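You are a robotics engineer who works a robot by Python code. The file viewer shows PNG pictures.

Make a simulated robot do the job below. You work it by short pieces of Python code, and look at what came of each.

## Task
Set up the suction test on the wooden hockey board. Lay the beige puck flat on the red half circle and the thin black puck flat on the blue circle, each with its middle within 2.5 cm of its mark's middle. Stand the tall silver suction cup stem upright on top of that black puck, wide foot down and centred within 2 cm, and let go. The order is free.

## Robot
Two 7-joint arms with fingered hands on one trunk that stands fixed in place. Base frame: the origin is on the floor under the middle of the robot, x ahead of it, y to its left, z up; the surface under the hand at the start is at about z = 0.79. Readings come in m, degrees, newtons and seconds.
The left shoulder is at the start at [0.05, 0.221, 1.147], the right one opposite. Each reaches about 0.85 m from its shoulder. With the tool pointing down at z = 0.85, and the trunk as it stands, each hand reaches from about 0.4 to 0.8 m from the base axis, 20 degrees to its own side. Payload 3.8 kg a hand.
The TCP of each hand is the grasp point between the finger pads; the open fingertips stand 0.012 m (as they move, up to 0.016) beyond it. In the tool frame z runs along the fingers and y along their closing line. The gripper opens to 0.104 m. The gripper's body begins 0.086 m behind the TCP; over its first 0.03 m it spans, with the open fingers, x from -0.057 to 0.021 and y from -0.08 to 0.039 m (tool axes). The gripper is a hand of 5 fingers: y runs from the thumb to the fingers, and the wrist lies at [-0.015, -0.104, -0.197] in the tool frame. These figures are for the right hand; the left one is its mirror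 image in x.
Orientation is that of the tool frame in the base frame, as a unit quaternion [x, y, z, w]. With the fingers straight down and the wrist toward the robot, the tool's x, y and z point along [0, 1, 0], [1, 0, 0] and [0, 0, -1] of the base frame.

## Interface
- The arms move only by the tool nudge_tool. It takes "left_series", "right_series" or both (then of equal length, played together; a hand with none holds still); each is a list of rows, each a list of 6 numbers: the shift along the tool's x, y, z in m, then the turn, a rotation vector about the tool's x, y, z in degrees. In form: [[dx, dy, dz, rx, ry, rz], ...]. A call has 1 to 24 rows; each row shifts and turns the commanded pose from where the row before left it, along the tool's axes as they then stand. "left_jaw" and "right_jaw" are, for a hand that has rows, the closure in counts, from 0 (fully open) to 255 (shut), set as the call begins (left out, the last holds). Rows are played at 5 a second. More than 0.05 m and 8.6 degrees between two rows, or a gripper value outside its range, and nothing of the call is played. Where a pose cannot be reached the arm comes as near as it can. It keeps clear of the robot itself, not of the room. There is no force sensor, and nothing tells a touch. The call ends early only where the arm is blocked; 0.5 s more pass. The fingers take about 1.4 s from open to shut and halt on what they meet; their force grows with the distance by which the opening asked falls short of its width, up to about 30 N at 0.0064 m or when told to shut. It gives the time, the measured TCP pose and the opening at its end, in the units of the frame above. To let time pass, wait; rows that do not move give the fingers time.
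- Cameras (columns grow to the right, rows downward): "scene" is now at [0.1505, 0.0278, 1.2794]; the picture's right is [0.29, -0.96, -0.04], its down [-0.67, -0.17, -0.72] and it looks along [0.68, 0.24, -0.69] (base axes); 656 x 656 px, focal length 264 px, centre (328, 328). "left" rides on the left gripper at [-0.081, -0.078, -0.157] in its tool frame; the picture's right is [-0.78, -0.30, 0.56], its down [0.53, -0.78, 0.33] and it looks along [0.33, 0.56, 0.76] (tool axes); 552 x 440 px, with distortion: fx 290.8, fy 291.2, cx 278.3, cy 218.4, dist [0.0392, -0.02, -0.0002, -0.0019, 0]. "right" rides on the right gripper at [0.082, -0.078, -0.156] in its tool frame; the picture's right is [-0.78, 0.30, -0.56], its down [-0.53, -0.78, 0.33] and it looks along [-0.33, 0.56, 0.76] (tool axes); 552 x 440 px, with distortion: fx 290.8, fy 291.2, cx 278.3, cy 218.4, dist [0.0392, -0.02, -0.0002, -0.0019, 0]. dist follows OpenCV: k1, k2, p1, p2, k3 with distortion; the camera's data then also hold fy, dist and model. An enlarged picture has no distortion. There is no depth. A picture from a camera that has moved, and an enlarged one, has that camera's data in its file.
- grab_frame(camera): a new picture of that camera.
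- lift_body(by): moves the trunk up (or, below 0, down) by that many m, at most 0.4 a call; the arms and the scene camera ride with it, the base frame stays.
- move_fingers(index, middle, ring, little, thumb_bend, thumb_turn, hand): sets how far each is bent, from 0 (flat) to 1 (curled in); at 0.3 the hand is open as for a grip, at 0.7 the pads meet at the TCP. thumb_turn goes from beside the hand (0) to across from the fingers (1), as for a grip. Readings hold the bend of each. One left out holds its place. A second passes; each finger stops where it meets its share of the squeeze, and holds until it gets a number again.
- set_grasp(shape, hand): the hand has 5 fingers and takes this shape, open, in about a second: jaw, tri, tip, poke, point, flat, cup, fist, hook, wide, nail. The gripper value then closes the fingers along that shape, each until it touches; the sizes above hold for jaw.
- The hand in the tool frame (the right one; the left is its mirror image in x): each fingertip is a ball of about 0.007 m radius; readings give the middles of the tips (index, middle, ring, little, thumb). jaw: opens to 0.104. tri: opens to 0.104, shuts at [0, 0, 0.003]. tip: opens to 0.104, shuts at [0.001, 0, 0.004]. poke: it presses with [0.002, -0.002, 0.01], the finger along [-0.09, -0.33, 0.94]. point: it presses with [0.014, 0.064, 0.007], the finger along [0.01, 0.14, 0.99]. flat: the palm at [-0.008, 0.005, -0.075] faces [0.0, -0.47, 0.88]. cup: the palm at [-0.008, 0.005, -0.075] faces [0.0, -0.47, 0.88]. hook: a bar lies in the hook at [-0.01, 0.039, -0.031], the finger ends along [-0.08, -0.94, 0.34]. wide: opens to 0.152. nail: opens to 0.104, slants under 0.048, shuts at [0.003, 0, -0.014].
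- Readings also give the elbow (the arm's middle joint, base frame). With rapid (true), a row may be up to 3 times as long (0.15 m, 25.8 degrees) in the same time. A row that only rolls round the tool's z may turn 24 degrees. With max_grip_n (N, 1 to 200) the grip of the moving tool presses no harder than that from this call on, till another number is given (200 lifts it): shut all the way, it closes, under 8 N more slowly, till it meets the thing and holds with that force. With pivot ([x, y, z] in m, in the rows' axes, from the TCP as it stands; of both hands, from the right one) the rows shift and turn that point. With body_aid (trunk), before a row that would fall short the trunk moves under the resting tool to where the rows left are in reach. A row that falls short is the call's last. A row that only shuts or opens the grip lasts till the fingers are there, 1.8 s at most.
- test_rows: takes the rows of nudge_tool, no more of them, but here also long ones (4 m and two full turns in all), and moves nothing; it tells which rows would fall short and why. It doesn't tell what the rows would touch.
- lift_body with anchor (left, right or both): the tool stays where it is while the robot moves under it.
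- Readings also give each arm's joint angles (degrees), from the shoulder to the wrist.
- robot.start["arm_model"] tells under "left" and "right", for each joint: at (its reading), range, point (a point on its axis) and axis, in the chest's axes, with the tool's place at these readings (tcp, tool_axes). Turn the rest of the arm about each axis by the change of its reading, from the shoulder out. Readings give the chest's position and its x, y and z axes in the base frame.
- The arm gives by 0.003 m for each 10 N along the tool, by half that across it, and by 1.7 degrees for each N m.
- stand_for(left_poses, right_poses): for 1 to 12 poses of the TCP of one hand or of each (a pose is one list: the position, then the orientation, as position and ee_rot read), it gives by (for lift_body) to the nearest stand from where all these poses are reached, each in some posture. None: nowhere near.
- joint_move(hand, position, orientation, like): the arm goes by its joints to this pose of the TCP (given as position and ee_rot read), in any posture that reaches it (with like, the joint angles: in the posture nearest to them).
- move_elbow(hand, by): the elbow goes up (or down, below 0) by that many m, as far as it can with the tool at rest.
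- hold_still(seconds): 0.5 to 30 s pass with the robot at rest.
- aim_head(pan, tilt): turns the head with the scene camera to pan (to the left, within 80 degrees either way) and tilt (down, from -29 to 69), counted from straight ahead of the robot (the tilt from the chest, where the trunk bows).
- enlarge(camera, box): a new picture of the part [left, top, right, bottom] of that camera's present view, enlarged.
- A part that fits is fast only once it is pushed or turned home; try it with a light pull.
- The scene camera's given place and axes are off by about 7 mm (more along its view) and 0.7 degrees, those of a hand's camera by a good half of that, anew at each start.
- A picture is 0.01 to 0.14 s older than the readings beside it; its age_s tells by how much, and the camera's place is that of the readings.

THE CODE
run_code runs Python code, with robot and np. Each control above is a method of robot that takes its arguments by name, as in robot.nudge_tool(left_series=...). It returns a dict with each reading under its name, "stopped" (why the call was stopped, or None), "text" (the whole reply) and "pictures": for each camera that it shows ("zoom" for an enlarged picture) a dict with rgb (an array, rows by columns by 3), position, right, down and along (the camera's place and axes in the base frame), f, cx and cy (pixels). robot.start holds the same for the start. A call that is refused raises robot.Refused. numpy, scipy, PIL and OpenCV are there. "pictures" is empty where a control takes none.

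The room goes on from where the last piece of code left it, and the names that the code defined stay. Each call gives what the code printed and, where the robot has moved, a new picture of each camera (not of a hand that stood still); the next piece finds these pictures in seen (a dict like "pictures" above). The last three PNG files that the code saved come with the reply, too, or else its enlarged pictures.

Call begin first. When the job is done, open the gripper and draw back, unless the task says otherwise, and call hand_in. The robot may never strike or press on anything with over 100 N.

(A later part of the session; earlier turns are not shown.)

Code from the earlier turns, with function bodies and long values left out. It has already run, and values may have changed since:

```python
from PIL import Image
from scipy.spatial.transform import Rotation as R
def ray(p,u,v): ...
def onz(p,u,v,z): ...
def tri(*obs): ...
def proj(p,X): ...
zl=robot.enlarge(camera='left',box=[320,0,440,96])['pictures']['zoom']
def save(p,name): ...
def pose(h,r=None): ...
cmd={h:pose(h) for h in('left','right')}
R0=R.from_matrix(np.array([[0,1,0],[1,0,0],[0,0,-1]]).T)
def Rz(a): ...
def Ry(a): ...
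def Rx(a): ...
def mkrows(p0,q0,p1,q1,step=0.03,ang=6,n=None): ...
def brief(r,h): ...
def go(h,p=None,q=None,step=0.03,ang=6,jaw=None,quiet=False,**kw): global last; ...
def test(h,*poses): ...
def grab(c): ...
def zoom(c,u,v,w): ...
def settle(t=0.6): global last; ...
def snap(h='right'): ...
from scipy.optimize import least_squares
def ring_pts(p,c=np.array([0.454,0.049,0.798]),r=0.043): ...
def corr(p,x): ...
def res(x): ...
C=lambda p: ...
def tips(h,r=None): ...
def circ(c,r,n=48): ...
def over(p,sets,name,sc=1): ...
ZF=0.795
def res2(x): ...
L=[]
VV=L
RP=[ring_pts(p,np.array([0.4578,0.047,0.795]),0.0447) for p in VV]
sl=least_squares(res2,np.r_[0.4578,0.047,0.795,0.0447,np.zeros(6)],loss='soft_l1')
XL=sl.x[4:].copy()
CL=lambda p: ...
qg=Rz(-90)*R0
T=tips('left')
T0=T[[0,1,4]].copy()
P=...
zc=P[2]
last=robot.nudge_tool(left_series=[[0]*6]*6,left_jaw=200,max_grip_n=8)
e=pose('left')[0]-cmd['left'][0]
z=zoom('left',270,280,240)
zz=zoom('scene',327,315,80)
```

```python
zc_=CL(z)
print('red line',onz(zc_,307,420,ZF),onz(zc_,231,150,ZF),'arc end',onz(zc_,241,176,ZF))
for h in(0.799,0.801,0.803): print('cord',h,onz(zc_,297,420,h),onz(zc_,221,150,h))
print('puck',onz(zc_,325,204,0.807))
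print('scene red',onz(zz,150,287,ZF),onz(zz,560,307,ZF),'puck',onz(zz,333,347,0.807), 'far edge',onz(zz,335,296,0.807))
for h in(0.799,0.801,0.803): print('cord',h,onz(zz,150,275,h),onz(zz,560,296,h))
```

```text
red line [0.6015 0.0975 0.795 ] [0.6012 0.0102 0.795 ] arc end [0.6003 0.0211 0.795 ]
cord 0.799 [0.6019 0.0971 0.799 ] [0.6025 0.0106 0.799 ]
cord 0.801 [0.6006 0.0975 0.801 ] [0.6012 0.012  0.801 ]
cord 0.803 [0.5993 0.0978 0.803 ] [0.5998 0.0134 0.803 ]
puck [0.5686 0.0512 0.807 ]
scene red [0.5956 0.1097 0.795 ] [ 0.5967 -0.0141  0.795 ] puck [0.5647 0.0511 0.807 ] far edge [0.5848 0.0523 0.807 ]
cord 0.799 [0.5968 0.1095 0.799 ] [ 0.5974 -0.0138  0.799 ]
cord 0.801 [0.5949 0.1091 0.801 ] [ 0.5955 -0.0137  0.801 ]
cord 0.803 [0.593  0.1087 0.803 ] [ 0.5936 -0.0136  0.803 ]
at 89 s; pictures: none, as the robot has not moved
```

```python
c=cmd['left'][0].copy()
go('left',c+[0.009,0,-0.001],qg,step=0.004); settle(); brief(last,'left')
dx=0.5783-pose('left')[0][0]; print(dx)
go('left',[cmd['left'][0][0]+dx,c[1],0.8047],qg,step=0.002); settle(); brief(last,'left')
z=zoom('left',270,280,240); save(z,'a.png')
```

```text
left t 89.6 pos [0.5773 0.0476 0.8085] err [ 0.0019 -0.0015  0.001 ] roterr [-0.3  0.3 -0.3] open 0.0334 stopped None elbow [0.2844, 0.2808, 0.9842] j [59.0, 15.3, -40.8, 61.9, 73.0, -80.8, -64.4]
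left t 90.2 pos [0.5774 0.0475 0.8086] err [ 0.002  -0.0016  0.0011] roterr [-0.3  0.3 -0.2] open 0.0334 stopped None elbow [0.2844, 0.2808, 0.9842] j [59.0, 15.3, -40.8, 61.9, 73.0, -80.8, -64.4]
0.0009000000000000119
left t 91.0 pos [0.5786 0.0473 0.806 ] err [ 0.0023 -0.0018  0.0013] roterr [-0.3  0.5 -0.1] open 0.0334 stopped None elbow [0.2901, 0.2771, 0.9842] j [59.2, 14.9, -40.8, 61.0, 73.0, -80.5, -65.0]
left t 91.6 pos [0.5787 0.0472 0.8061] err [ 0.0024 -0.0019  0.0014] roterr [-0.3  0.3 -0.1] open 0.0334 stopped None elbow [0.2901, 0.2771, 0.9842] j [59.2, 14.9, -40.8, 61.0, 73.0, -80.5, -65.0]
at 92 s; pictures: scene, left, a.png
```

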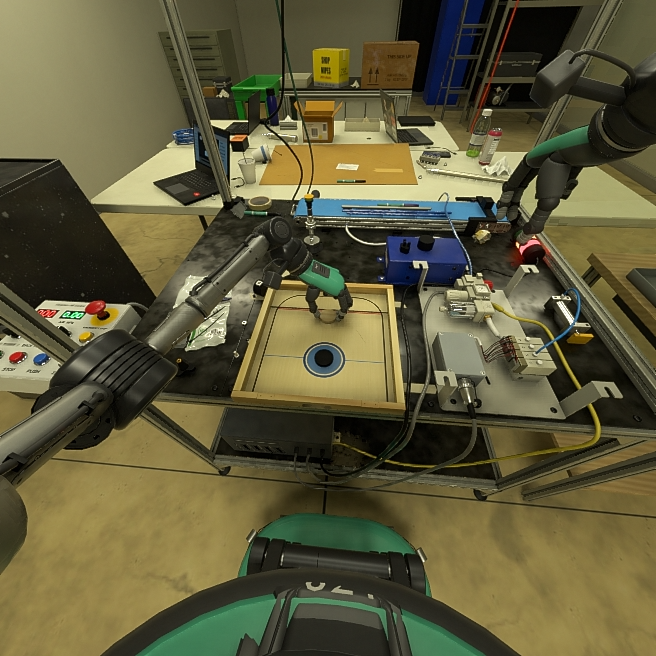

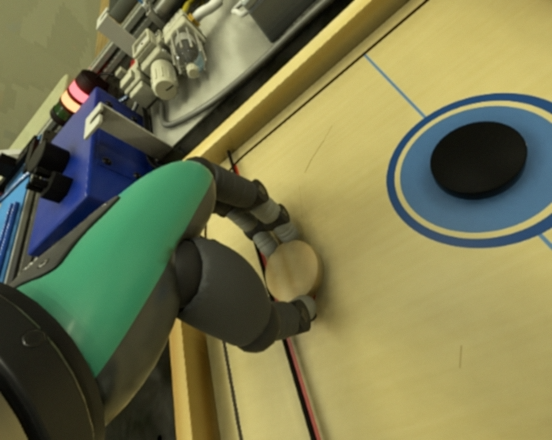

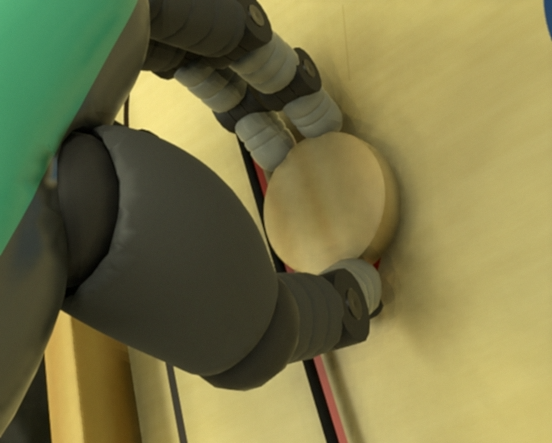

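```python
c=cmd['left'][0].copy()
go('left',c+[0,0,-0.0007],qg)
last=robot.nudge_tool(left_series=[[0]*6]*4,left_jaw=125); brief(last,'left')
go('left',[c[0]-0.001,c[1],0.83],qg,step=0.008)
go('left',[0.58,0.06,0.91],qg,step=0.02)
go('left',[0.60,0.10,0.93],Rz(-45)*R0)
p=snap('left'); L.append(p); u,v=proj(CL(p),[0.585,0.05,0.80])[0]; z=zoom('left',u,v,110); save(z,'a.png')
```

```text
left t 91.8 pos [0.5787 0.0472 0.8061] err [ 0.0024 -0.0019  0.0021] roterr [-0.3  0.3 -0.1] open 0.0334 stopped None elbow [0.2901, 0.2771, 0.9842] j [59.2, 14.9, -40.8, 61.0, 73.0, -80.5, -65.0]
left t 93.8 pos [0.5789 0.0471 0.8056] err [ 0.0026 -0.002   0.0016] roterr [-0.3  0.3 -0.1] open 0.0525 stopped None elbow [0.2851, 0.2773, 0.9842] j [59.2, 14.9, -40.9, 60.8, 73.0, -80.5, -65.1]
left t 94.9 pos [0.5782 0.0468 0.8314] err [ 0.0029 -0.0023  0.0014] roterr [-0.3  0.3 -0.3] open 0.0525 stopped None elbow [0.2897, 0.2833, 0.9891] j [60.1, 15.9, -40.2, 64.3, 73.3, -82.8, -62.2]
left t 96.3 pos [0.5812 0.0588 0.912 ] err [ 0.0012 -0.0012  0.002 ] roterr [-0.2  0.3 -0.2] open 0.0525 stopped None elbow [0.3045, 0.2897, 1.0149] j [66.2, 17.1, -37.5, 67.6, 75.4, -90.5, -56.9]
left t 98.3 pos [0.6021 0.0987 0.9319] err [ 0.0021 -0.0013  0.0019] roterr [-0.3 -0.1 -0. ] open 0.0525 stopped None elbow [0.2754, 0.3349, 0.9982] j [59.3, 26.2, -35.3, 87.6, 56.1, -80.1, -9.9]
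at 99 s; pictures: scene, left, a.png
```

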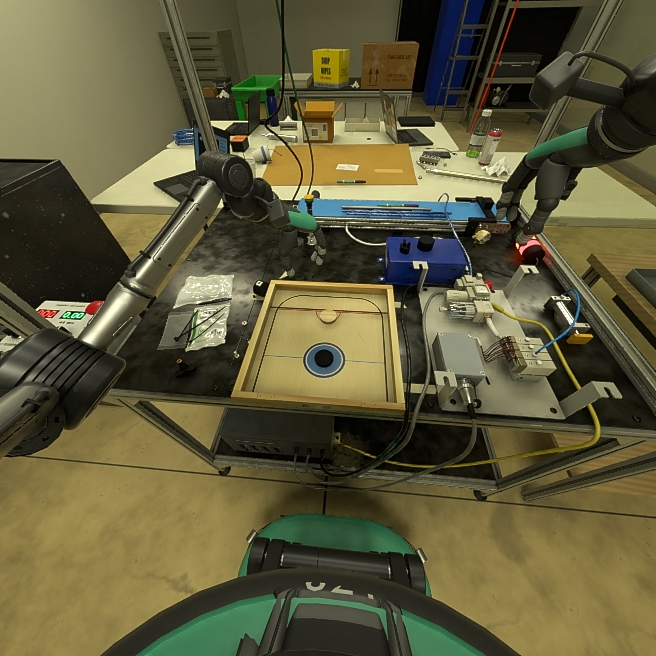

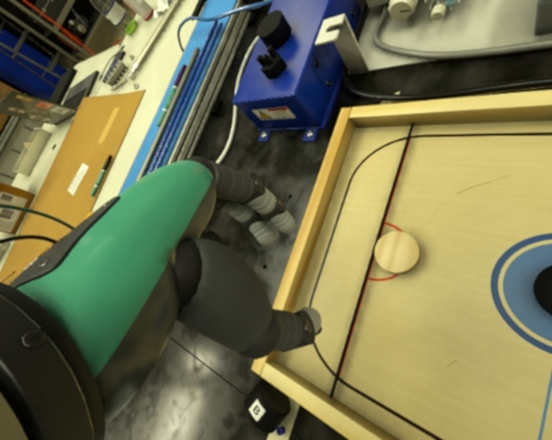

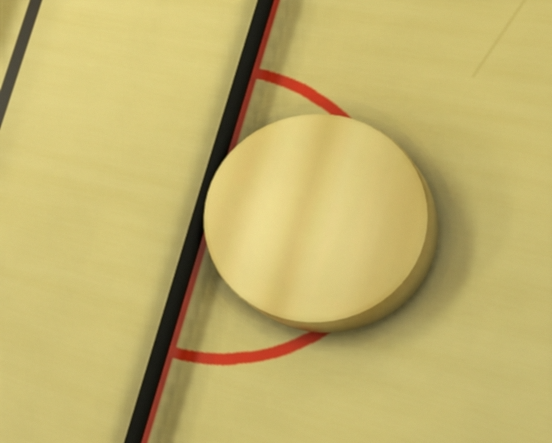

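```python
zc_=CL(z); a=onz(zc_,257,73,ZF); b=onz(zc_,173,353,ZF); pc=onz(zc_,316,218,0.804); print(a,b,(a+b)/2,pc,np.linalg.norm(((a+b)/2-pc)[:2]))
def side(head,tilt):
    # left hand, closing line level, tool z at heading head, tilt degrees below level
    t=np.radians(tilt); zz=np.array([np.cos(t),0,-np.sin(t)]); yy=np.array([0,1.,0])
    return Rz(head)*R.from_matrix(np.array([np.cross(yy,zz),yy,zz]).T)
def PQ(p,q): return [float(x) for x in list(p)+list(q.as_quat())]
for nm,q in [('down',R0),('down-20',Rz(-20)*R0),('fwd15',Ry(-15)*R0),('fwd30',Ry(-30)*R0),('s0',side(-35,0)),('s20',side(-35,20)),('s40',side(-35,40))]:
    r=robot.stand_for(left_poses=[PQ([0.885,0.124,0.90],q),PQ([0.885,0.124,0.95],q)])
    print(nm,r['text'][:200])
```

```text
[0.5992 0.0198 0.795 ] [0.5991 0.0794 0.795 ] [0.5992 0.0496 0.795 ] [0.5774 0.0479 0.804 ] 0.021816220774697567
down by: None
down-20 by: None
fwd15 by: None
fwd30 by: -0.2
s0 by: -0.2
s20 by: -0.2
s40 by: -0.2
at 99 s; pictures: scene
```

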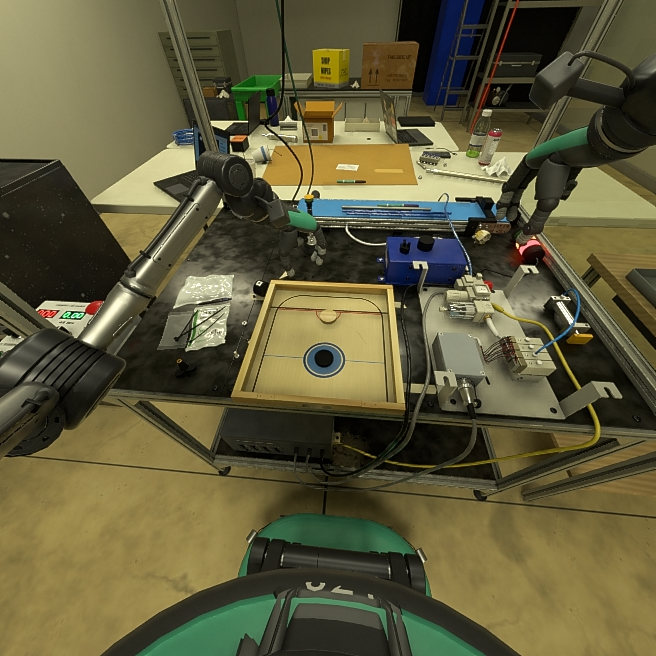

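```python
ST=[]
def stview(name,w=220,h='left',c=[0.88,0.124,0.875]):
    p=snap(h); u,v=proj(p,c)[0]; z=zoom(h,u,v,w); save(z,name); ST.append(z); print(name,u,v); return z
go('left',[0.68,0.22,0.99],Rz(-5)*Ry(-15)*R0); stview('s0.png')
go('left',[0.72,0.10,0.99],Rz(0)*Ry(-20)*R0); stview('s1.png')
go('left',[0.74,0.20,0.90],Rz(-5)*Ry(-45)*R0); stview('s2.png',260)
```

```text
left t 101.3 pos [0.6809 0.2191 0.9903] err [ 0.0009 -0.0009  0.0003] roterr [-0.2 -0.1 -0. ] open 0.0526 stopped None elbow [0.262, 0.363, 1.0038] j [57.4, 31.8, -27.6, 90.4, 31.3, -71.9, 20.4]
s0.png 356.5937656198854 155.45775278258765
left t 103.3 pos [0.7212 0.0974 0.991 ] err [ 0.0012 -0.0026  0.001 ] roterr [-0.   0.2 -0.1] open 0.0526 stopped None elbow [0.3054, 0.2785, 1.0065] j [64.3, 14.3, -37.2, 79.2, 11.3, -70.2, 34.3]
s1.png 309.82568303338064 234.26413594459044
left t 105.3 pos [0.7406 0.2026 0.9015] err [0.0006 0.0026 0.0015] roterr [-0.4  0.  -0.3] open 0.0526 stopped None elbow [0.2219, 0.3353, 0.9384] j [41.4, 26.4, -29.7, 80.1, -7.7, -23.4, 44.8]
s2.png 368.4508975044883 197.21337716498232
at 106 s; pictures: scene, left, s0.png, s1.png, s2.png
```

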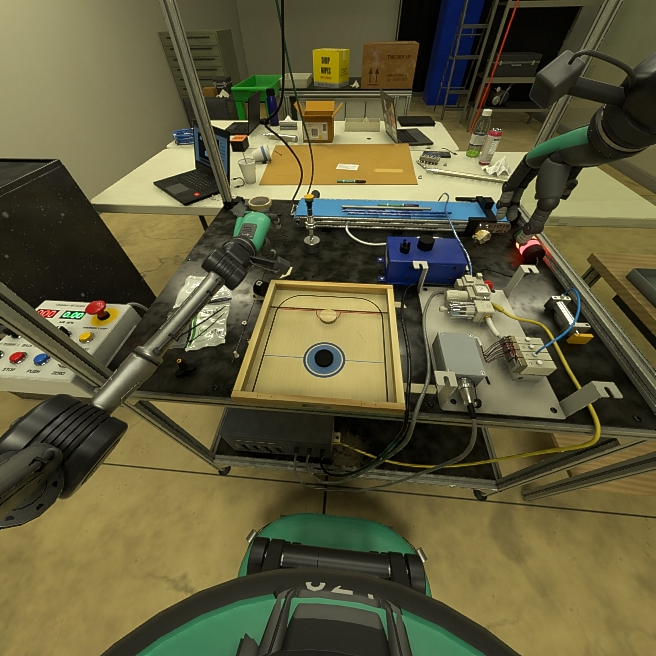

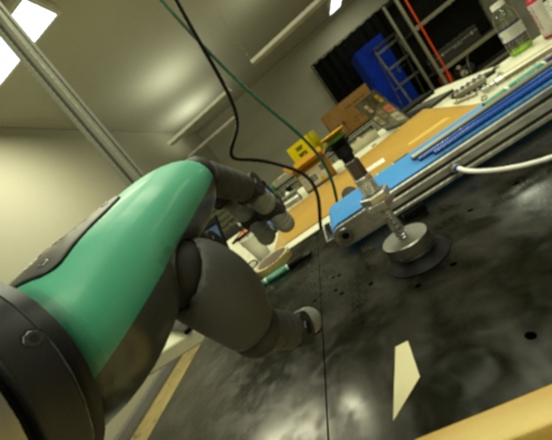

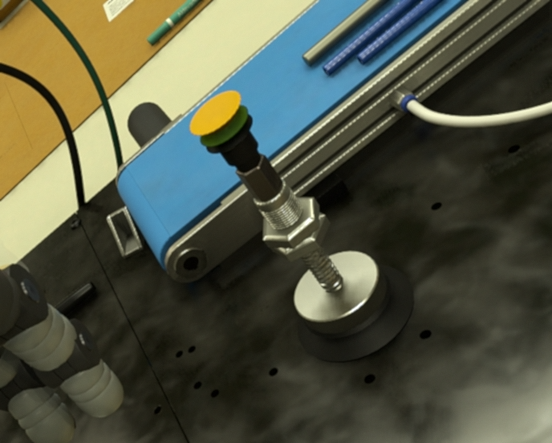

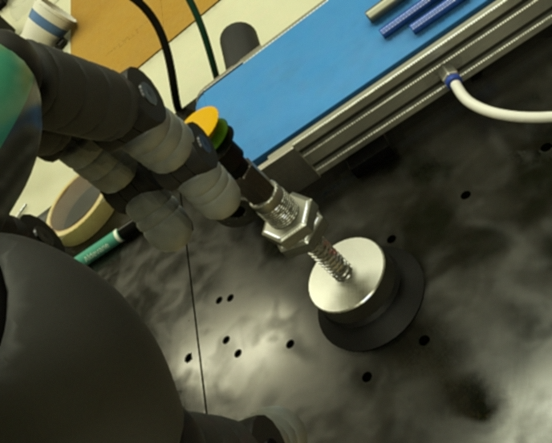

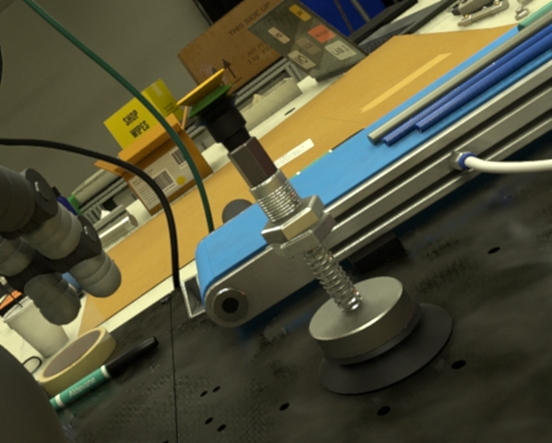

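```python
OB={'A':[(ST[0],369,379),(ST[1],367,377),(ST[2],384,411),(zl,304,331)],
'B':[(ST[0],425,334),(ST[1],424,340),(ST[2],458,364),(zl,393,252)],
'C':[(ST[0],273,372),(ST[1],290,344),(ST[2],284,406),(zl,148,345)],
'D':[(ST[0],436,206),(ST[1],465,195),(ST[2],494,251),(zl,421,45)],
'base':[(ST[0],334,285),(ST[1],345,274),(ST[2],354,302),(zl,256,181)],
'top':[(ST[0],215,113),(ST[2],200,87)],
'roller':[(ST[0],190,262),(ST[2],230,305)],
'fit':[(ST[0],406,101),(ST[1],451,79),(ST[2],463,160)]}
VV=L[:4]
def res3(x):
    o=list(res2(x)*0.3)
    for k,ob in OB.items():
        oo=[(corr(p,x[4:]),u,v) for p,u,v in ob]; X,_=tri(*oo)
        for a in oo:
            O,d=ray(*a); w=X-O; o+=list((w-d*(w@d))/0.001)
    return np.r_[o,x[4:7]/0.003,x[7:10]/0.005]
s3=least_squares(res3,sl.x); print(s3.x)
for xx in(XL,s3.x[4:]):
    print()
    for k,ob in OB.items(): print(k,tri(*[(corr(p,xx),u,v) for p,u,v in ob]))
```

```text
[ 0.4604  0.0474  0.7958  0.0444 -0.0038  0.0019  0.0014 -0.0043 -0.0011
  0.006 ]

A (array([0.8325, 0.142 , 0.7889]), [0.002, 0.0005, 0.0013, 0.0011])
B (array([0.8362, 0.1055, 0.7891]), [0.0019, 0.0006, 0.0013, 0.0011])
C (array([0.8787, 0.1827, 0.7889]), [0.0022, 0.0005, 0.0014, 0.0012])
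D (array([0.9117, 0.0508, 0.7884]), [0.002, 0.0006, 0.001, 0.0014])
base (array([0.8781, 0.1254, 0.8176]), [0.002, 0.0007, 0.0031, 0.0022])
top (array([0.8749, 0.1256, 0.949 ]), [0.0009, 0.0009])
roller (array([0.9774, 0.1856, 0.8183]), [0.0009, 0.0009])
fit (array([0.9726, 0.0216, 0.8174]), [0.0018, 0.0012, 0.0009])

A (array([0.8313, 0.1409, 0.7905]), [0.002, 0.0008, 0.0004, 0.0011])
B (array([0.835 , 0.1045, 0.7905]), [0.0019, 0.0008, 0.0003, 0.0009])
C (array([0.8774, 0.1813, 0.7906]), [0.0021, 0.0009, 0.0003, 0.001])
D (array([0.9104, 0.0494, 0.7894]), [0.002, 0.0008, 0.0004, 0.0015])
base (array([0.877 , 0.1242, 0.8189]), [0.002, 0.0008, 0.0021, 0.0011])
top (array([0.8749, 0.1246, 0.9498]), [0.0007, 0.0007])
roller (array([0.9774, 0.1843, 0.8189]), [0.0005, 0.0005])
fit (array([0.9727, 0.0199, 0.8174]), [0.0017, 0.0012, 0.0007])
at 106 s; pictures: none, as the robot has not moved
```

```python
XL=s3.x[4:].copy(); SX=np.array([0.876,0.1243])
def prof(p,u,v):
    o,d=ray(CL(p),u,v); t=(SX-o[:2])@d[:2]/(d[:2]@d[:2]); X=o+t*d
    n=np.array([-d[1],d[0]]);n/=np.linalg.norm(n)
    return round(float((X[:2]-SX)@n),4),round(float(X[2]),4)
for k,pts in dict(top=[(178,104),(224,69)],hexTop=[(229,154),(256,138)],hexBot=[(250,188),(277,171)],thr=[(272,221),(300,203)],nut1=[(262,233),(317,195)],nut2=[(280,255),(335,222)],spring=[(318,277),(338,264)],disc=[(309,332),(400,283)],discb=[(324,358),(420,308)],cup=[(320,381),(452,317)]).items():
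    print(k,[prof(ST[2],*x) for x in pts])
Image.fromarray(ST[2]['rgb'][50:410,150:470]).resize((960,1080),Image.LANCZOS).save('big.png')
for hd in(-25,-35,-45):
  for tl in(0,15,30):
    print(hd,tl,robot.stand_for(left_poses=[PQ([0.876,0.124,0.89],side(hd,tl)),PQ([0.876,0.124,0.92],side(hd,tl))])['text'])
```

```text
top [(0.0119, 0.9498), (-0.0135, 0.9498)]
hexTop [(0.0061, 0.9165), (-0.0079, 0.9153)]
hexBot [(0.0073, 0.8973), (-0.0072, 0.8967)]
thr [(0.0078, 0.8778), (-0.0075, 0.8776)]
nut1 [(0.0148, 0.8756), (-0.0157, 0.8765)]
nut2 [(0.0139, 0.8614), (-0.0155, 0.8607)]
spring [(0.0053, 0.8414), (-0.0058, 0.8418)]
disc [(0.0241, 0.8198), (-0.024, 0.8181)]
discb [(0.0256, 0.8038), (-0.0251, 0.802)]
cup [(0.0339, 0.7948), (-0.0346, 0.7909)]
-25 0 by: -0.2
-25 15 by: -0.2
-25 30 by: -0.2
-35 0 by: -0.2
-35 15 by: -0.2
-35 30 by: -0.2
-45 0 by: -0.2
-45 15 by: -0.2
-45 30 by: -0.2
at 106 s; pictures: scene, big.png
```

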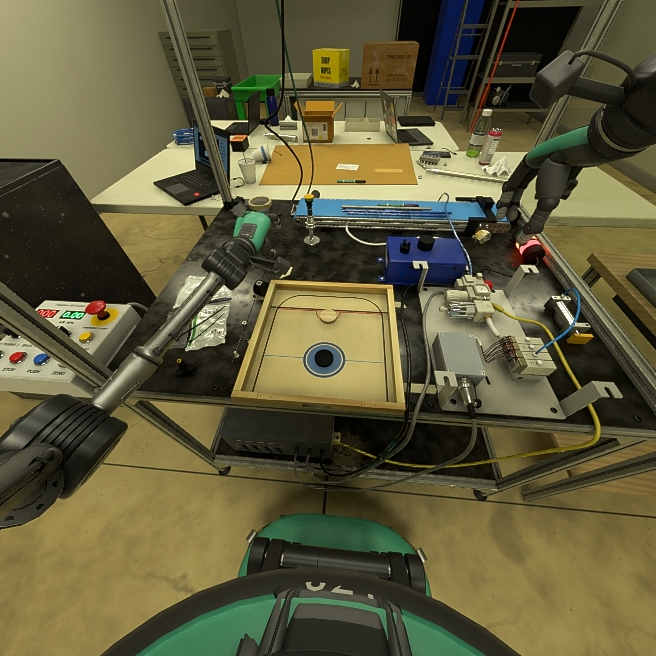

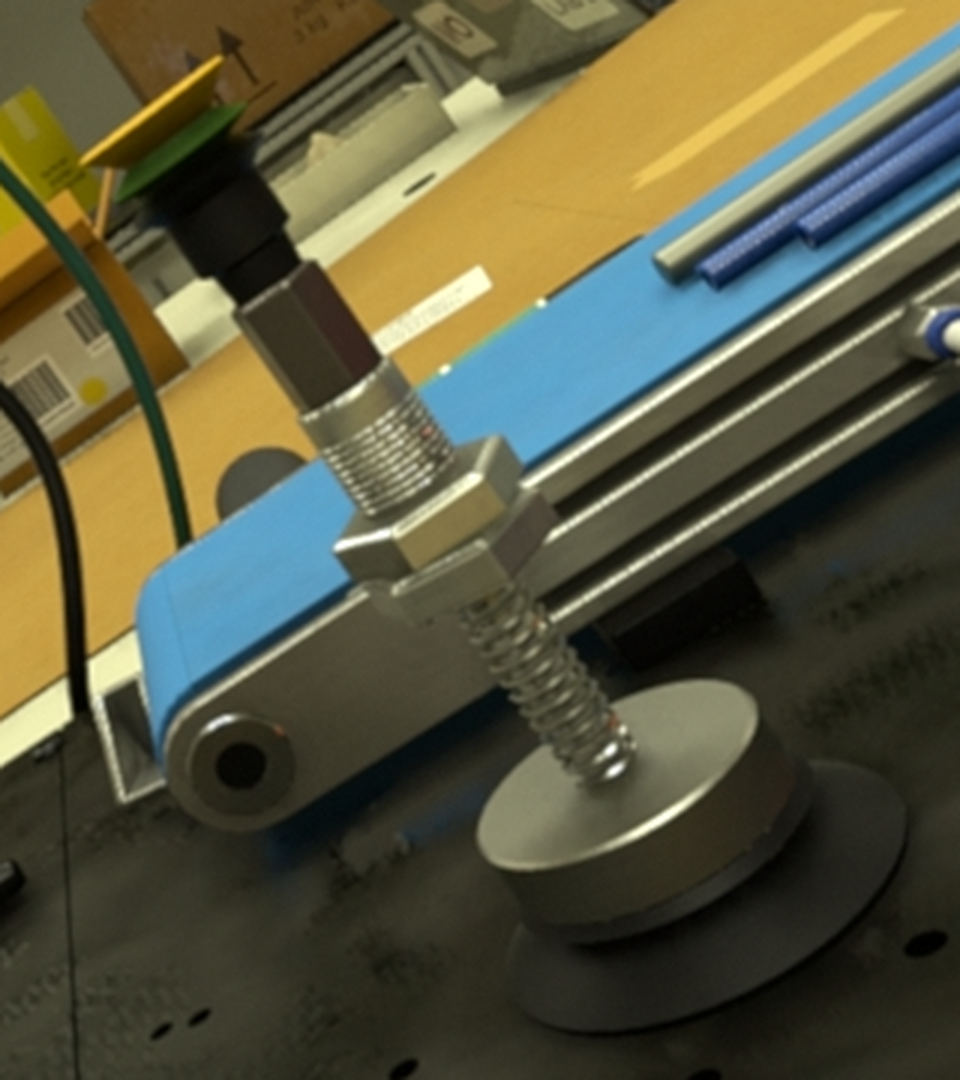

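```python
qs=side(-35,10)
go('left',[0.70,0.22,0.97],step=0.025)
t=test('left',([0.72,0.22,0.97],qs))
if 'every row' in t['text']:
    go('left',[0.72,0.22,0.97],qs)
go('right',[0.62,-0.17,1.05],R0)
print(last['text'])
```

```text
left t 107.0 pos [0.7011 0.2199 0.9705] err [ 0.0011 -0.0001  0.0005] roterr [-0.4  0.  -0.3] open 0.0526 stopped None elbow [0.2017, 0.3906, 0.9572] j [40.6, 38.3, -30.0, 97.7, 2.2, -34.6, 44.9]
every row is in reach
left fingertips at the last pose, as now bent (base frame): [[0.745, 0.245, 0.98], [0.742, 0.246, 0.962], [0.669, 0.248, 0.956], [0.661, 0.252, 0.946], [0.704, 0.191, 0.971]]
left t 110.5 pos [0.722  0.2203 0.9699] err [ 0.002   0.0003 -0.0001] roterr [-0.2 -0.1 -0.1] open 0.0526 stopped None elbow [0.1864, 0.2767, 0.8902] j [30.4, 11.2, -5.7, 91.1, -3.6, -31.4, 100.0]
right t 111.9 pos [ 0.6183 -0.173   1.0471] err [-0.0017 -0.003  -0.0029] roterr [0.  0.2 0. ] open 0.0553 stopped None elbow [0.2711, -0.4052, 1.1925] j [109.3, 44.8, -89.1, 91.6, -109.2, 73.4, -130.5]
clock: 111.9
left_position: [0.7207, 0.2202, 0.9707]
left_ee_rot: [0.227, 0.729, -0.195, 0.615]
left_opening: 0.0526
left_shape: tri
left_bend: [0.49, 0.5, 0.95, 0.96, 0.5, 1.0]
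left_fingertips: [[-0.0093, 0.0343, 0.0042], [0.0086, 0.0336, 0.0043], [0.0256, -0.0075, -0.055], [0.0358, -0.0084, -0.0612], [0.0002, -0.034, 0.0027]]
left_joint angles: [30.3, 11.1, -5.6, 91.2, -3.3, -31.2, 100.0]
left_elbow: [0.1865, 0.2753, 0.8923]
right_position: [0.6183, -0.173, 1.0471]
right_ee_rot: [0.707, 0.707, 0.001, -0.001]
right_opening: 0.0553
right_shape: tri
right_bend: [0.49, 0.49, 0.95, 0.96, 0.49, 1.0]
right_fingertips: [[0.0082, 0.0358, 0.0039], [-0.0089, 0.0339, 0.003], [-0.0247, -0.0068, -0.0558], [-0.0373, -0.009, -0.062], [0.0006, -0.0365, 0.0032]]
right_joint angles: [109.3, 44.8, -89.1, 91.6, -109.2, 73.4, -130.5]
right_elbow: [0.2711, -0.4052, 1.1925]
right joints allow a turn about the tool's z of: [110.0, -30.0]
trunk travel left (down, up): [-0.225, 0.231]
chest position: [0.011, -0.0, 1.1533]
chest axes: [[0.99, 0.0, -0.1408], [0.0, 1.0, 0.0003], [0.1408, -0.0003, 0.99]]
head pan, tilt: [5.1, 42.1]
at 112 s; pictures: scene, right, left
```

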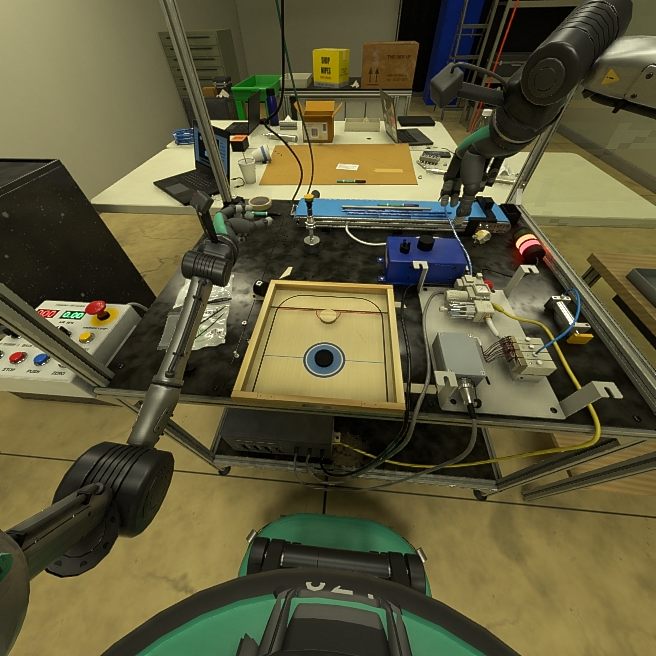

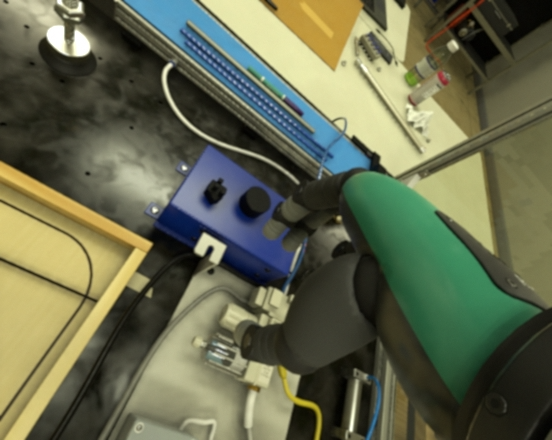

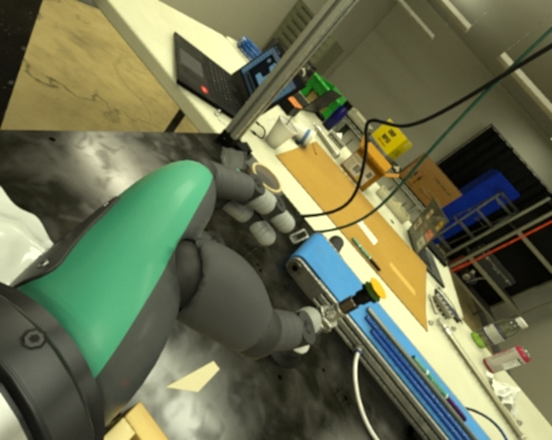

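```python
go('left',[0.77,0.22,0.98],qs)
last=robot.move_elbow(hand='left',by=0.08); brief(last,'left')
def body(by,anchor='both'):
    global last
    last=robot.lift_body(by=by,anchor=anchor) if anchor else robot.lift_body(by=by)
    print(last['text'].split('clock')[0],last['chest position'],last['chest axes'][0],last['trunk travel left (down, up)']); brief(last,'left'); brief(last,'right')
body(-0.05)
```

```text
left t 112.7 pos [0.7723 0.2194 0.9802] err [ 0.0023 -0.0006  0.0002] roterr [ 0.  -0.6 -0.3] open 0.0526 stopped None elbow [0.2303, 0.2777, 0.9206] j [41.2, 11.6, -9.1, 77.4, -3.6, -27.8, 102.7]
left t 114.1 pos [0.7722 0.2194 0.9799] err [ 0.0022 -0.0006 -0.0001] roterr [-0.1 -0.5 -0.3] open 0.0526 stopped None elbow [0.2467, 0.3793, 1.001] j [57.6, 37.5, -51.8, 77.4, -13.8, -32.6, 157.2]
 [0.0301, 0.0002, 1.0981] [0.9784, 0.0, -0.2067] [-0.175, 0.281]
left t 115.6 pos [0.7714 0.219  0.9815] err [ 0.0014 -0.001   0.0015] roterr [-0.1 -0.5 -0.3] open 0.0526 stopped None elbow [0.2617, 0.409, 0.9696] j [65.6, 43.5, -53.3, 87.3, -3.7, -39.1, 152.0]
right t 115.6 pos [ 0.6186 -0.1718  1.0493] err [-0.0014 -0.0018 -0.0007] roterr [-0.1  0.2  0. ] open 0.0553 stopped None elbow [0.286, -0.4083, 1.1582] j [118.2, 45.2, -86.1, 92.4, -105.1, 79.6, -131.8]
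at 116 s; pictures: scene, left
```

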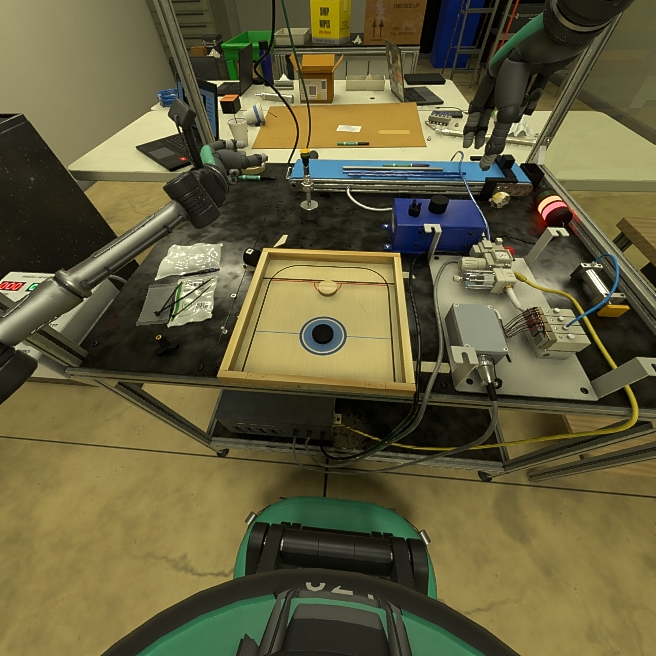

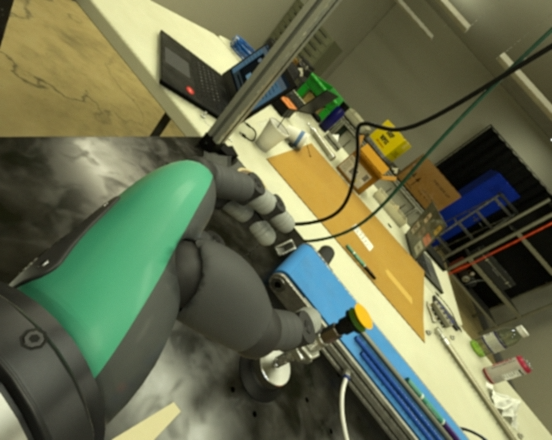

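```python
last=robot.move_elbow(hand='left',by=-0.03); brief(last,'left')
G=np.array([0.876,0.1243,0.898]); az=qs.apply([0,0,1])
pre=G-az*0.09
go('left',pre+[0,0,0.02],qs,step=0.02,jaw=80)
body(-0.055)
test('left',(pre,qs),(G-az*0.003,qs),(G+az*0.01,qs),(G+[0,0,0.04],qs))
```

```text
left t 116.5 pos [0.7717 0.2195 0.9799] err [ 0.0017 -0.0005 -0.0001] roterr [ 0.  -0.2 -0.4] open 0.0526 stopped None elbow [0.2599, 0.3856, 0.9396] j [57.5, 37.8, -40.2, 87.2, -2.9, -38.5, 139.9]
left t 117.8 pos [0.8043 0.1736 0.9363] err [ 0.0009 -0.0015  0.0027] roterr [ 0.  -0.4 -0.3] open 0.0718 stopped None elbow [0.2816, 0.3269, 0.9219] j [58.2, 25.1, -40.2, 73.4, -15.1, -33.7, 143.5]
 [0.053, -0.0004, 1.0401] [0.9581, 0.0, -0.2864] [-0.12, 0.336]
left t 119.3 pos [0.8041 0.1741 0.9356] err [ 0.0007 -0.001   0.002 ] roterr [-0.  -0.4 -0.2] open 0.0718 stopped None elbow [0.3006, 0.3545, 0.8723] j [65.2, 30.5, -40.3, 85.1, -5.4, -42.9, 137.6]
right t 119.3 pos [ 0.6186 -0.171   1.0473] err [-0.0014 -0.001  -0.0027] roterr [-0.1  0.2  0. ] open 0.0553 stopped None elbow [0.303, -0.405, 1.1141] j [127.2, 44.4, -81.1, 91.4, -101.8, 87.3, -133.5]
every row is in reach
left fingertips at the last pose, as now bent (base frame): [[0.906, 0.154, 0.949], [0.904, 0.156, 0.931], [0.825, 0.15, 0.925], [0.817, 0.155, 0.915], [0.855, 0.086, 0.94]]
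at 119 s; pictures: scene, left
```

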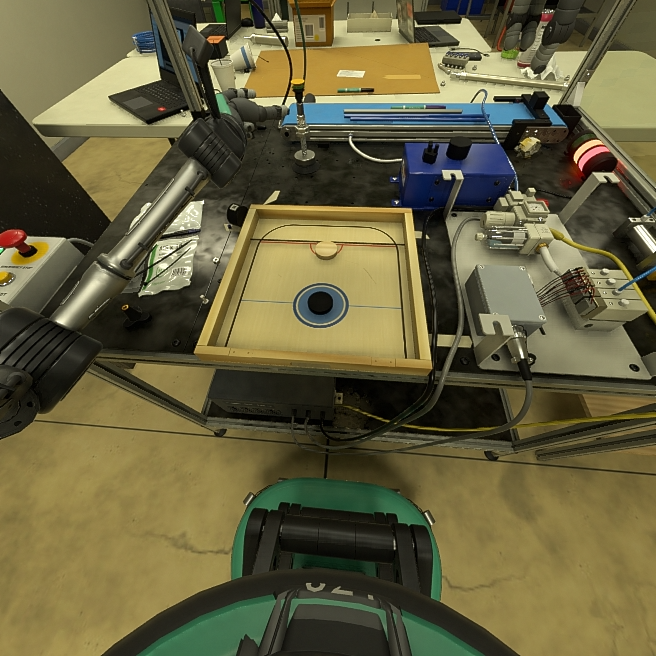

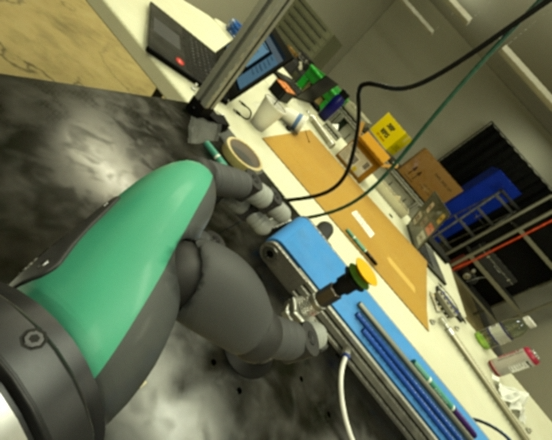

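```python
last=robot.move_elbow(hand='left',by=0.035); brief(last,'left')
go('left',G-az*0.04,qs,step=0.012); settle(); brief(last,'left')
def stemwire(xy,z0=0.79):
    return np.vstack([circ([*xy,z0+h],r,24) for h,r in[(0,0.034),(0.029,0.024),(0.087,0.015),(0.107,0.0075),(0.126,0.007),(0.16,0.0127)]])
z=zoom('left',300,285,220); T=tips('left'); print(T)
over(CL(z),[(stemwire(SX),(255,0,0)),(T[[0,1,4]],(0,255,0))],'o.png')
p=grab('scene'); u,v=proj(p,G)[0]; zz=zoom('scene',u,v+15,130); save(zz,'b.png')
```

```text
left t 120.4 pos [0.8044 0.1736 0.9337] err [ 0.001  -0.0015  0.0001] roterr [ 0.  -0.4 -0.3] open 0.0718 stopped None elbow [0.309, 0.376, 0.901] j [72.8, 36.3, -52.6, 85.4, -4.1, -43.9, 148.5]
left t 121.8 pos [0.8449 0.1446 0.9059] err [ 0.0012 -0.0023  0.001 ] roterr [ 0.  -0.4 -0.3] open 0.0718 stopped None elbow [0.3329, 0.3276, 0.8995] j [75.5, 26.1, -54.5, 69.8, -10.5, -38.1, 151.7]
left t 122.4 pos [0.8449 0.1448 0.9054] err [ 0.0012 -0.0021  0.0005] roterr [ 0.  -0.4 -0.3] open 0.0718 stopped None elbow [0.3329, 0.3276, 0.8995] j [75.5, 26.1, -54.5, 69.9, -10.5, -38.2, 151.7]
[[0.8736 0.177  0.914 ]
 [0.8717 0.1781 0.8954]
 [0.7926 0.1721 0.8894]
 [0.7857 0.1758 0.8804]
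 [0.8219 0.1077 0.905 ]]
at 122 s; pictures: scene, left, o.png, b.png
```

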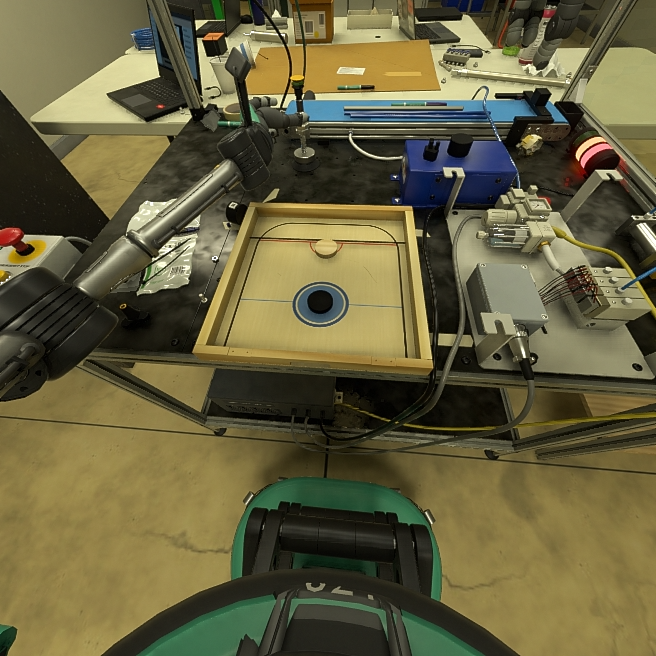

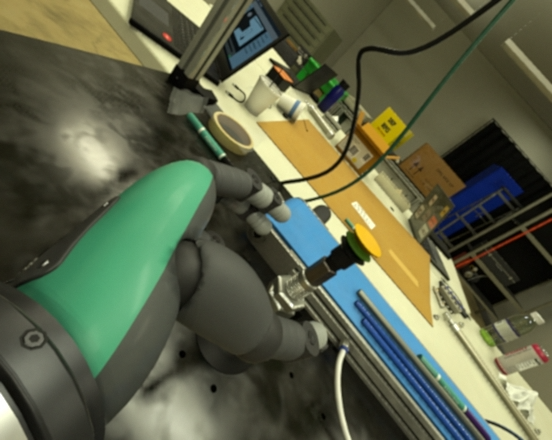

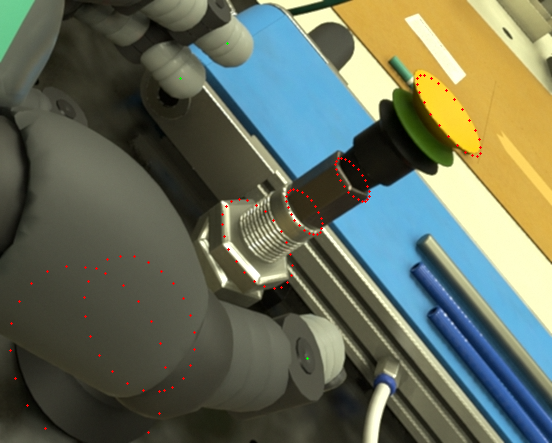

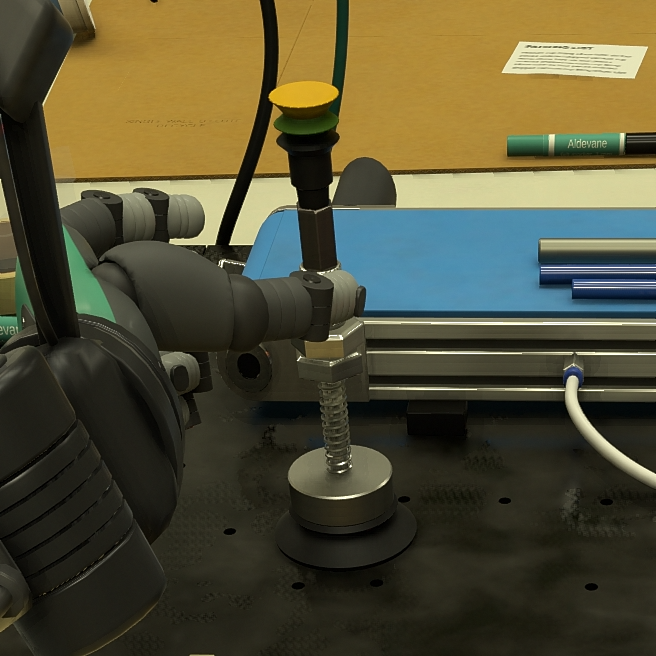

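```python
e=pose('left')[0]-cmd['left'][0]
tgt=G-az*0.002+[0,0,0.001]
go('left',tgt-e,qs,step=0.008); settle(); brief(last,'left')
last=robot.nudge_tool(left_series=[[0]*6]*4,left_jaw=180); brief(last,'left'); print(last['left_fingertips'])
P,Q=pose('left'); print('stem in tool',Q.inv().apply([*SX,P[2]]-P))
z=zoom('left',295,265,180); T=tips('left'); print(T)
over(CL(z),[(stemwire(SX),(255,0,0)),(T[[0,1,4]],(0,255,0))],'o.png')
p=grab('scene'); u,v=proj(p,G)[0]; zz=zoom('scene',u,v+15,130); save(zz,'b.png')
```

```text
left t 123.8 pos [0.8747 0.1268 0.8987] err [ 0.0015 -0.0007 -0.0002] roterr [ 0.  -0.4 -0.3] open 0.0718 stopped None elbow [0.3539, 0.2864, 0.9037] j [78.5, 17.3, -52.3, 56.2, -14.2, -32.9, 151.0]
left t 124.4 pos [0.8746 0.1269 0.8987] err [ 0.0014 -0.0006 -0.0002] roterr [-0.  -0.4 -0.4] open 0.0718 stopped None elbow [0.3517, 0.2872, 0.9049] j [78.4, 17.4, -52.3, 56.3, -14.2, -33.0, 151.0]
left t 126.0 pos [0.8746 0.127  0.8987] err [ 0.0014 -0.0005 -0.0002] roterr [-0.  -0.4 -0.4] open 0.0307 stopped None elbow [0.3517, 0.2872, 0.9049] j [78.4, 17.4, -52.3, 56.3, -14.2, -33.0, 151.0]
[[-0.0091, 0.022, 0.0043], [0.009, 0.0224, 0.004], [0.0256, -0.0075, -0.055], [0.0357, -0.0076, -0.0611], [-0.0006, -0.0234, 0.0031]]
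stem in tool [-0.0004 -0.0014  0.0027]
[[0.8919 0.1418 0.9068]
 [0.8894 0.1439 0.889 ]
 [0.8223 0.1542 0.8827]
 [0.8159 0.1585 0.8737]
 [0.8638 0.106  0.8989]]
at 126 s; pictures: scene, left, o.png, b.png
```

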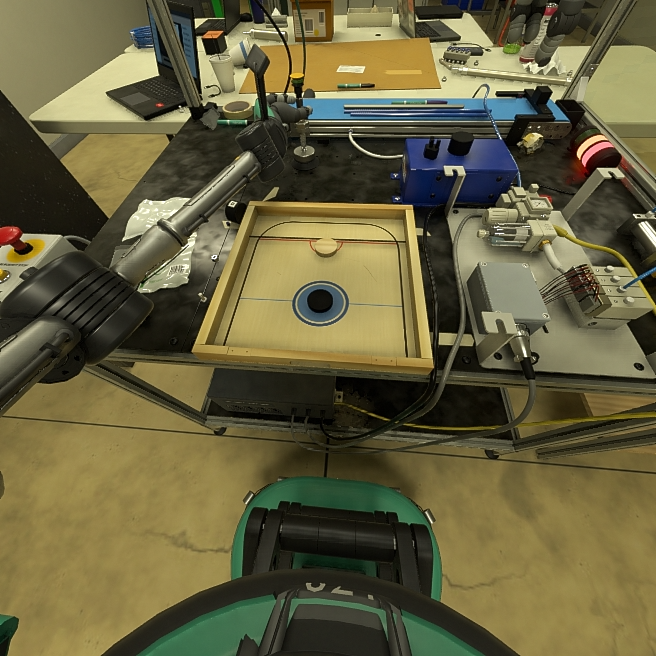

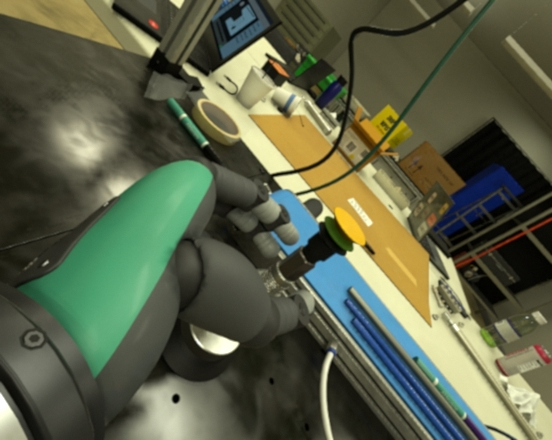

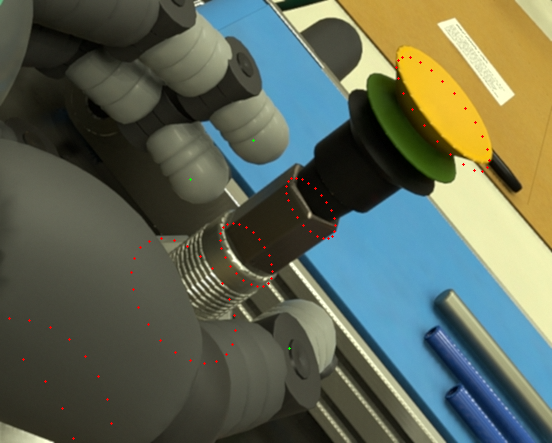

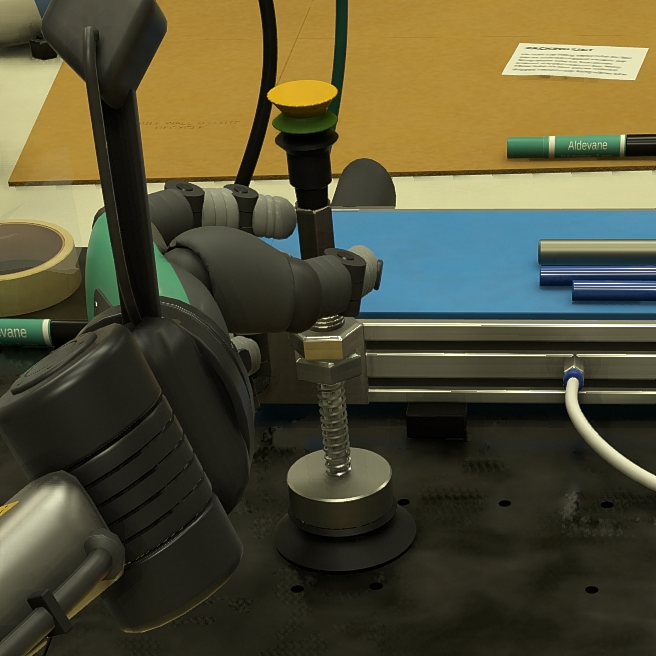

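```python
last=robot.nudge_tool(left_series=[[0]*6]*6,left_jaw=255,max_grip_n=5); brief(last,'left'); print(last['left_fingertips'])
z=zoom('left',295,265,180); save(z,'a.png')
last=robot.nudge_tool(left_series=[[0]*6]*4,left_jaw=255,max_grip_n=16); brief(last,'left'); print(last['left_fingertips'])
zg0=zoom('left',295,265,180); save(zg0,'o.png'); Pg,Qg=pose('left')
p=grab('scene'); u,v=proj(p,G)[0]; zz=zoom('scene',u,v+15,130); save(zz,'b.png')
```

```text
left t 128.1 pos [0.8745 0.1271 0.899 ] err [ 0.0013 -0.0004  0.0001] roterr [-0.  -0.4 -0.4] open 0.0106 stopped None elbow [0.3517, 0.2907, 0.9025] j [78.4, 17.4, -52.3, 56.3, -14.2, -33.1, 151.0]
[[-0.009, 0.0136, 0.0035], [0.0094, 0.013, 0.004], [0.0245, -0.0072, -0.0622], [0.0357, -0.007, -0.0677], [-0.0009, -0.0141, 0.0031]]
left t 129.2 pos [0.8746 0.1267 0.8989] err [ 0.0014 -0.0008  0.    ] roterr [-0.2 -0.3 -0.3] open 0.0114 stopped None elbow [0.3517, 0.2907, 0.9025] j [78.5, 17.3, -52.3, 56.3, -14.1, -33.1, 151.0]
[[-0.0077, 0.0136, 0.0041], [0.0091, 0.0139, 0.0043], [0.0251, -0.0041, -0.0643], [0.0368, -0.0052, -0.0709], [-0.0013, -0.0114, 0.0019]]
at 129 s; pictures: scene, left, a.png, o.png, b.png
```

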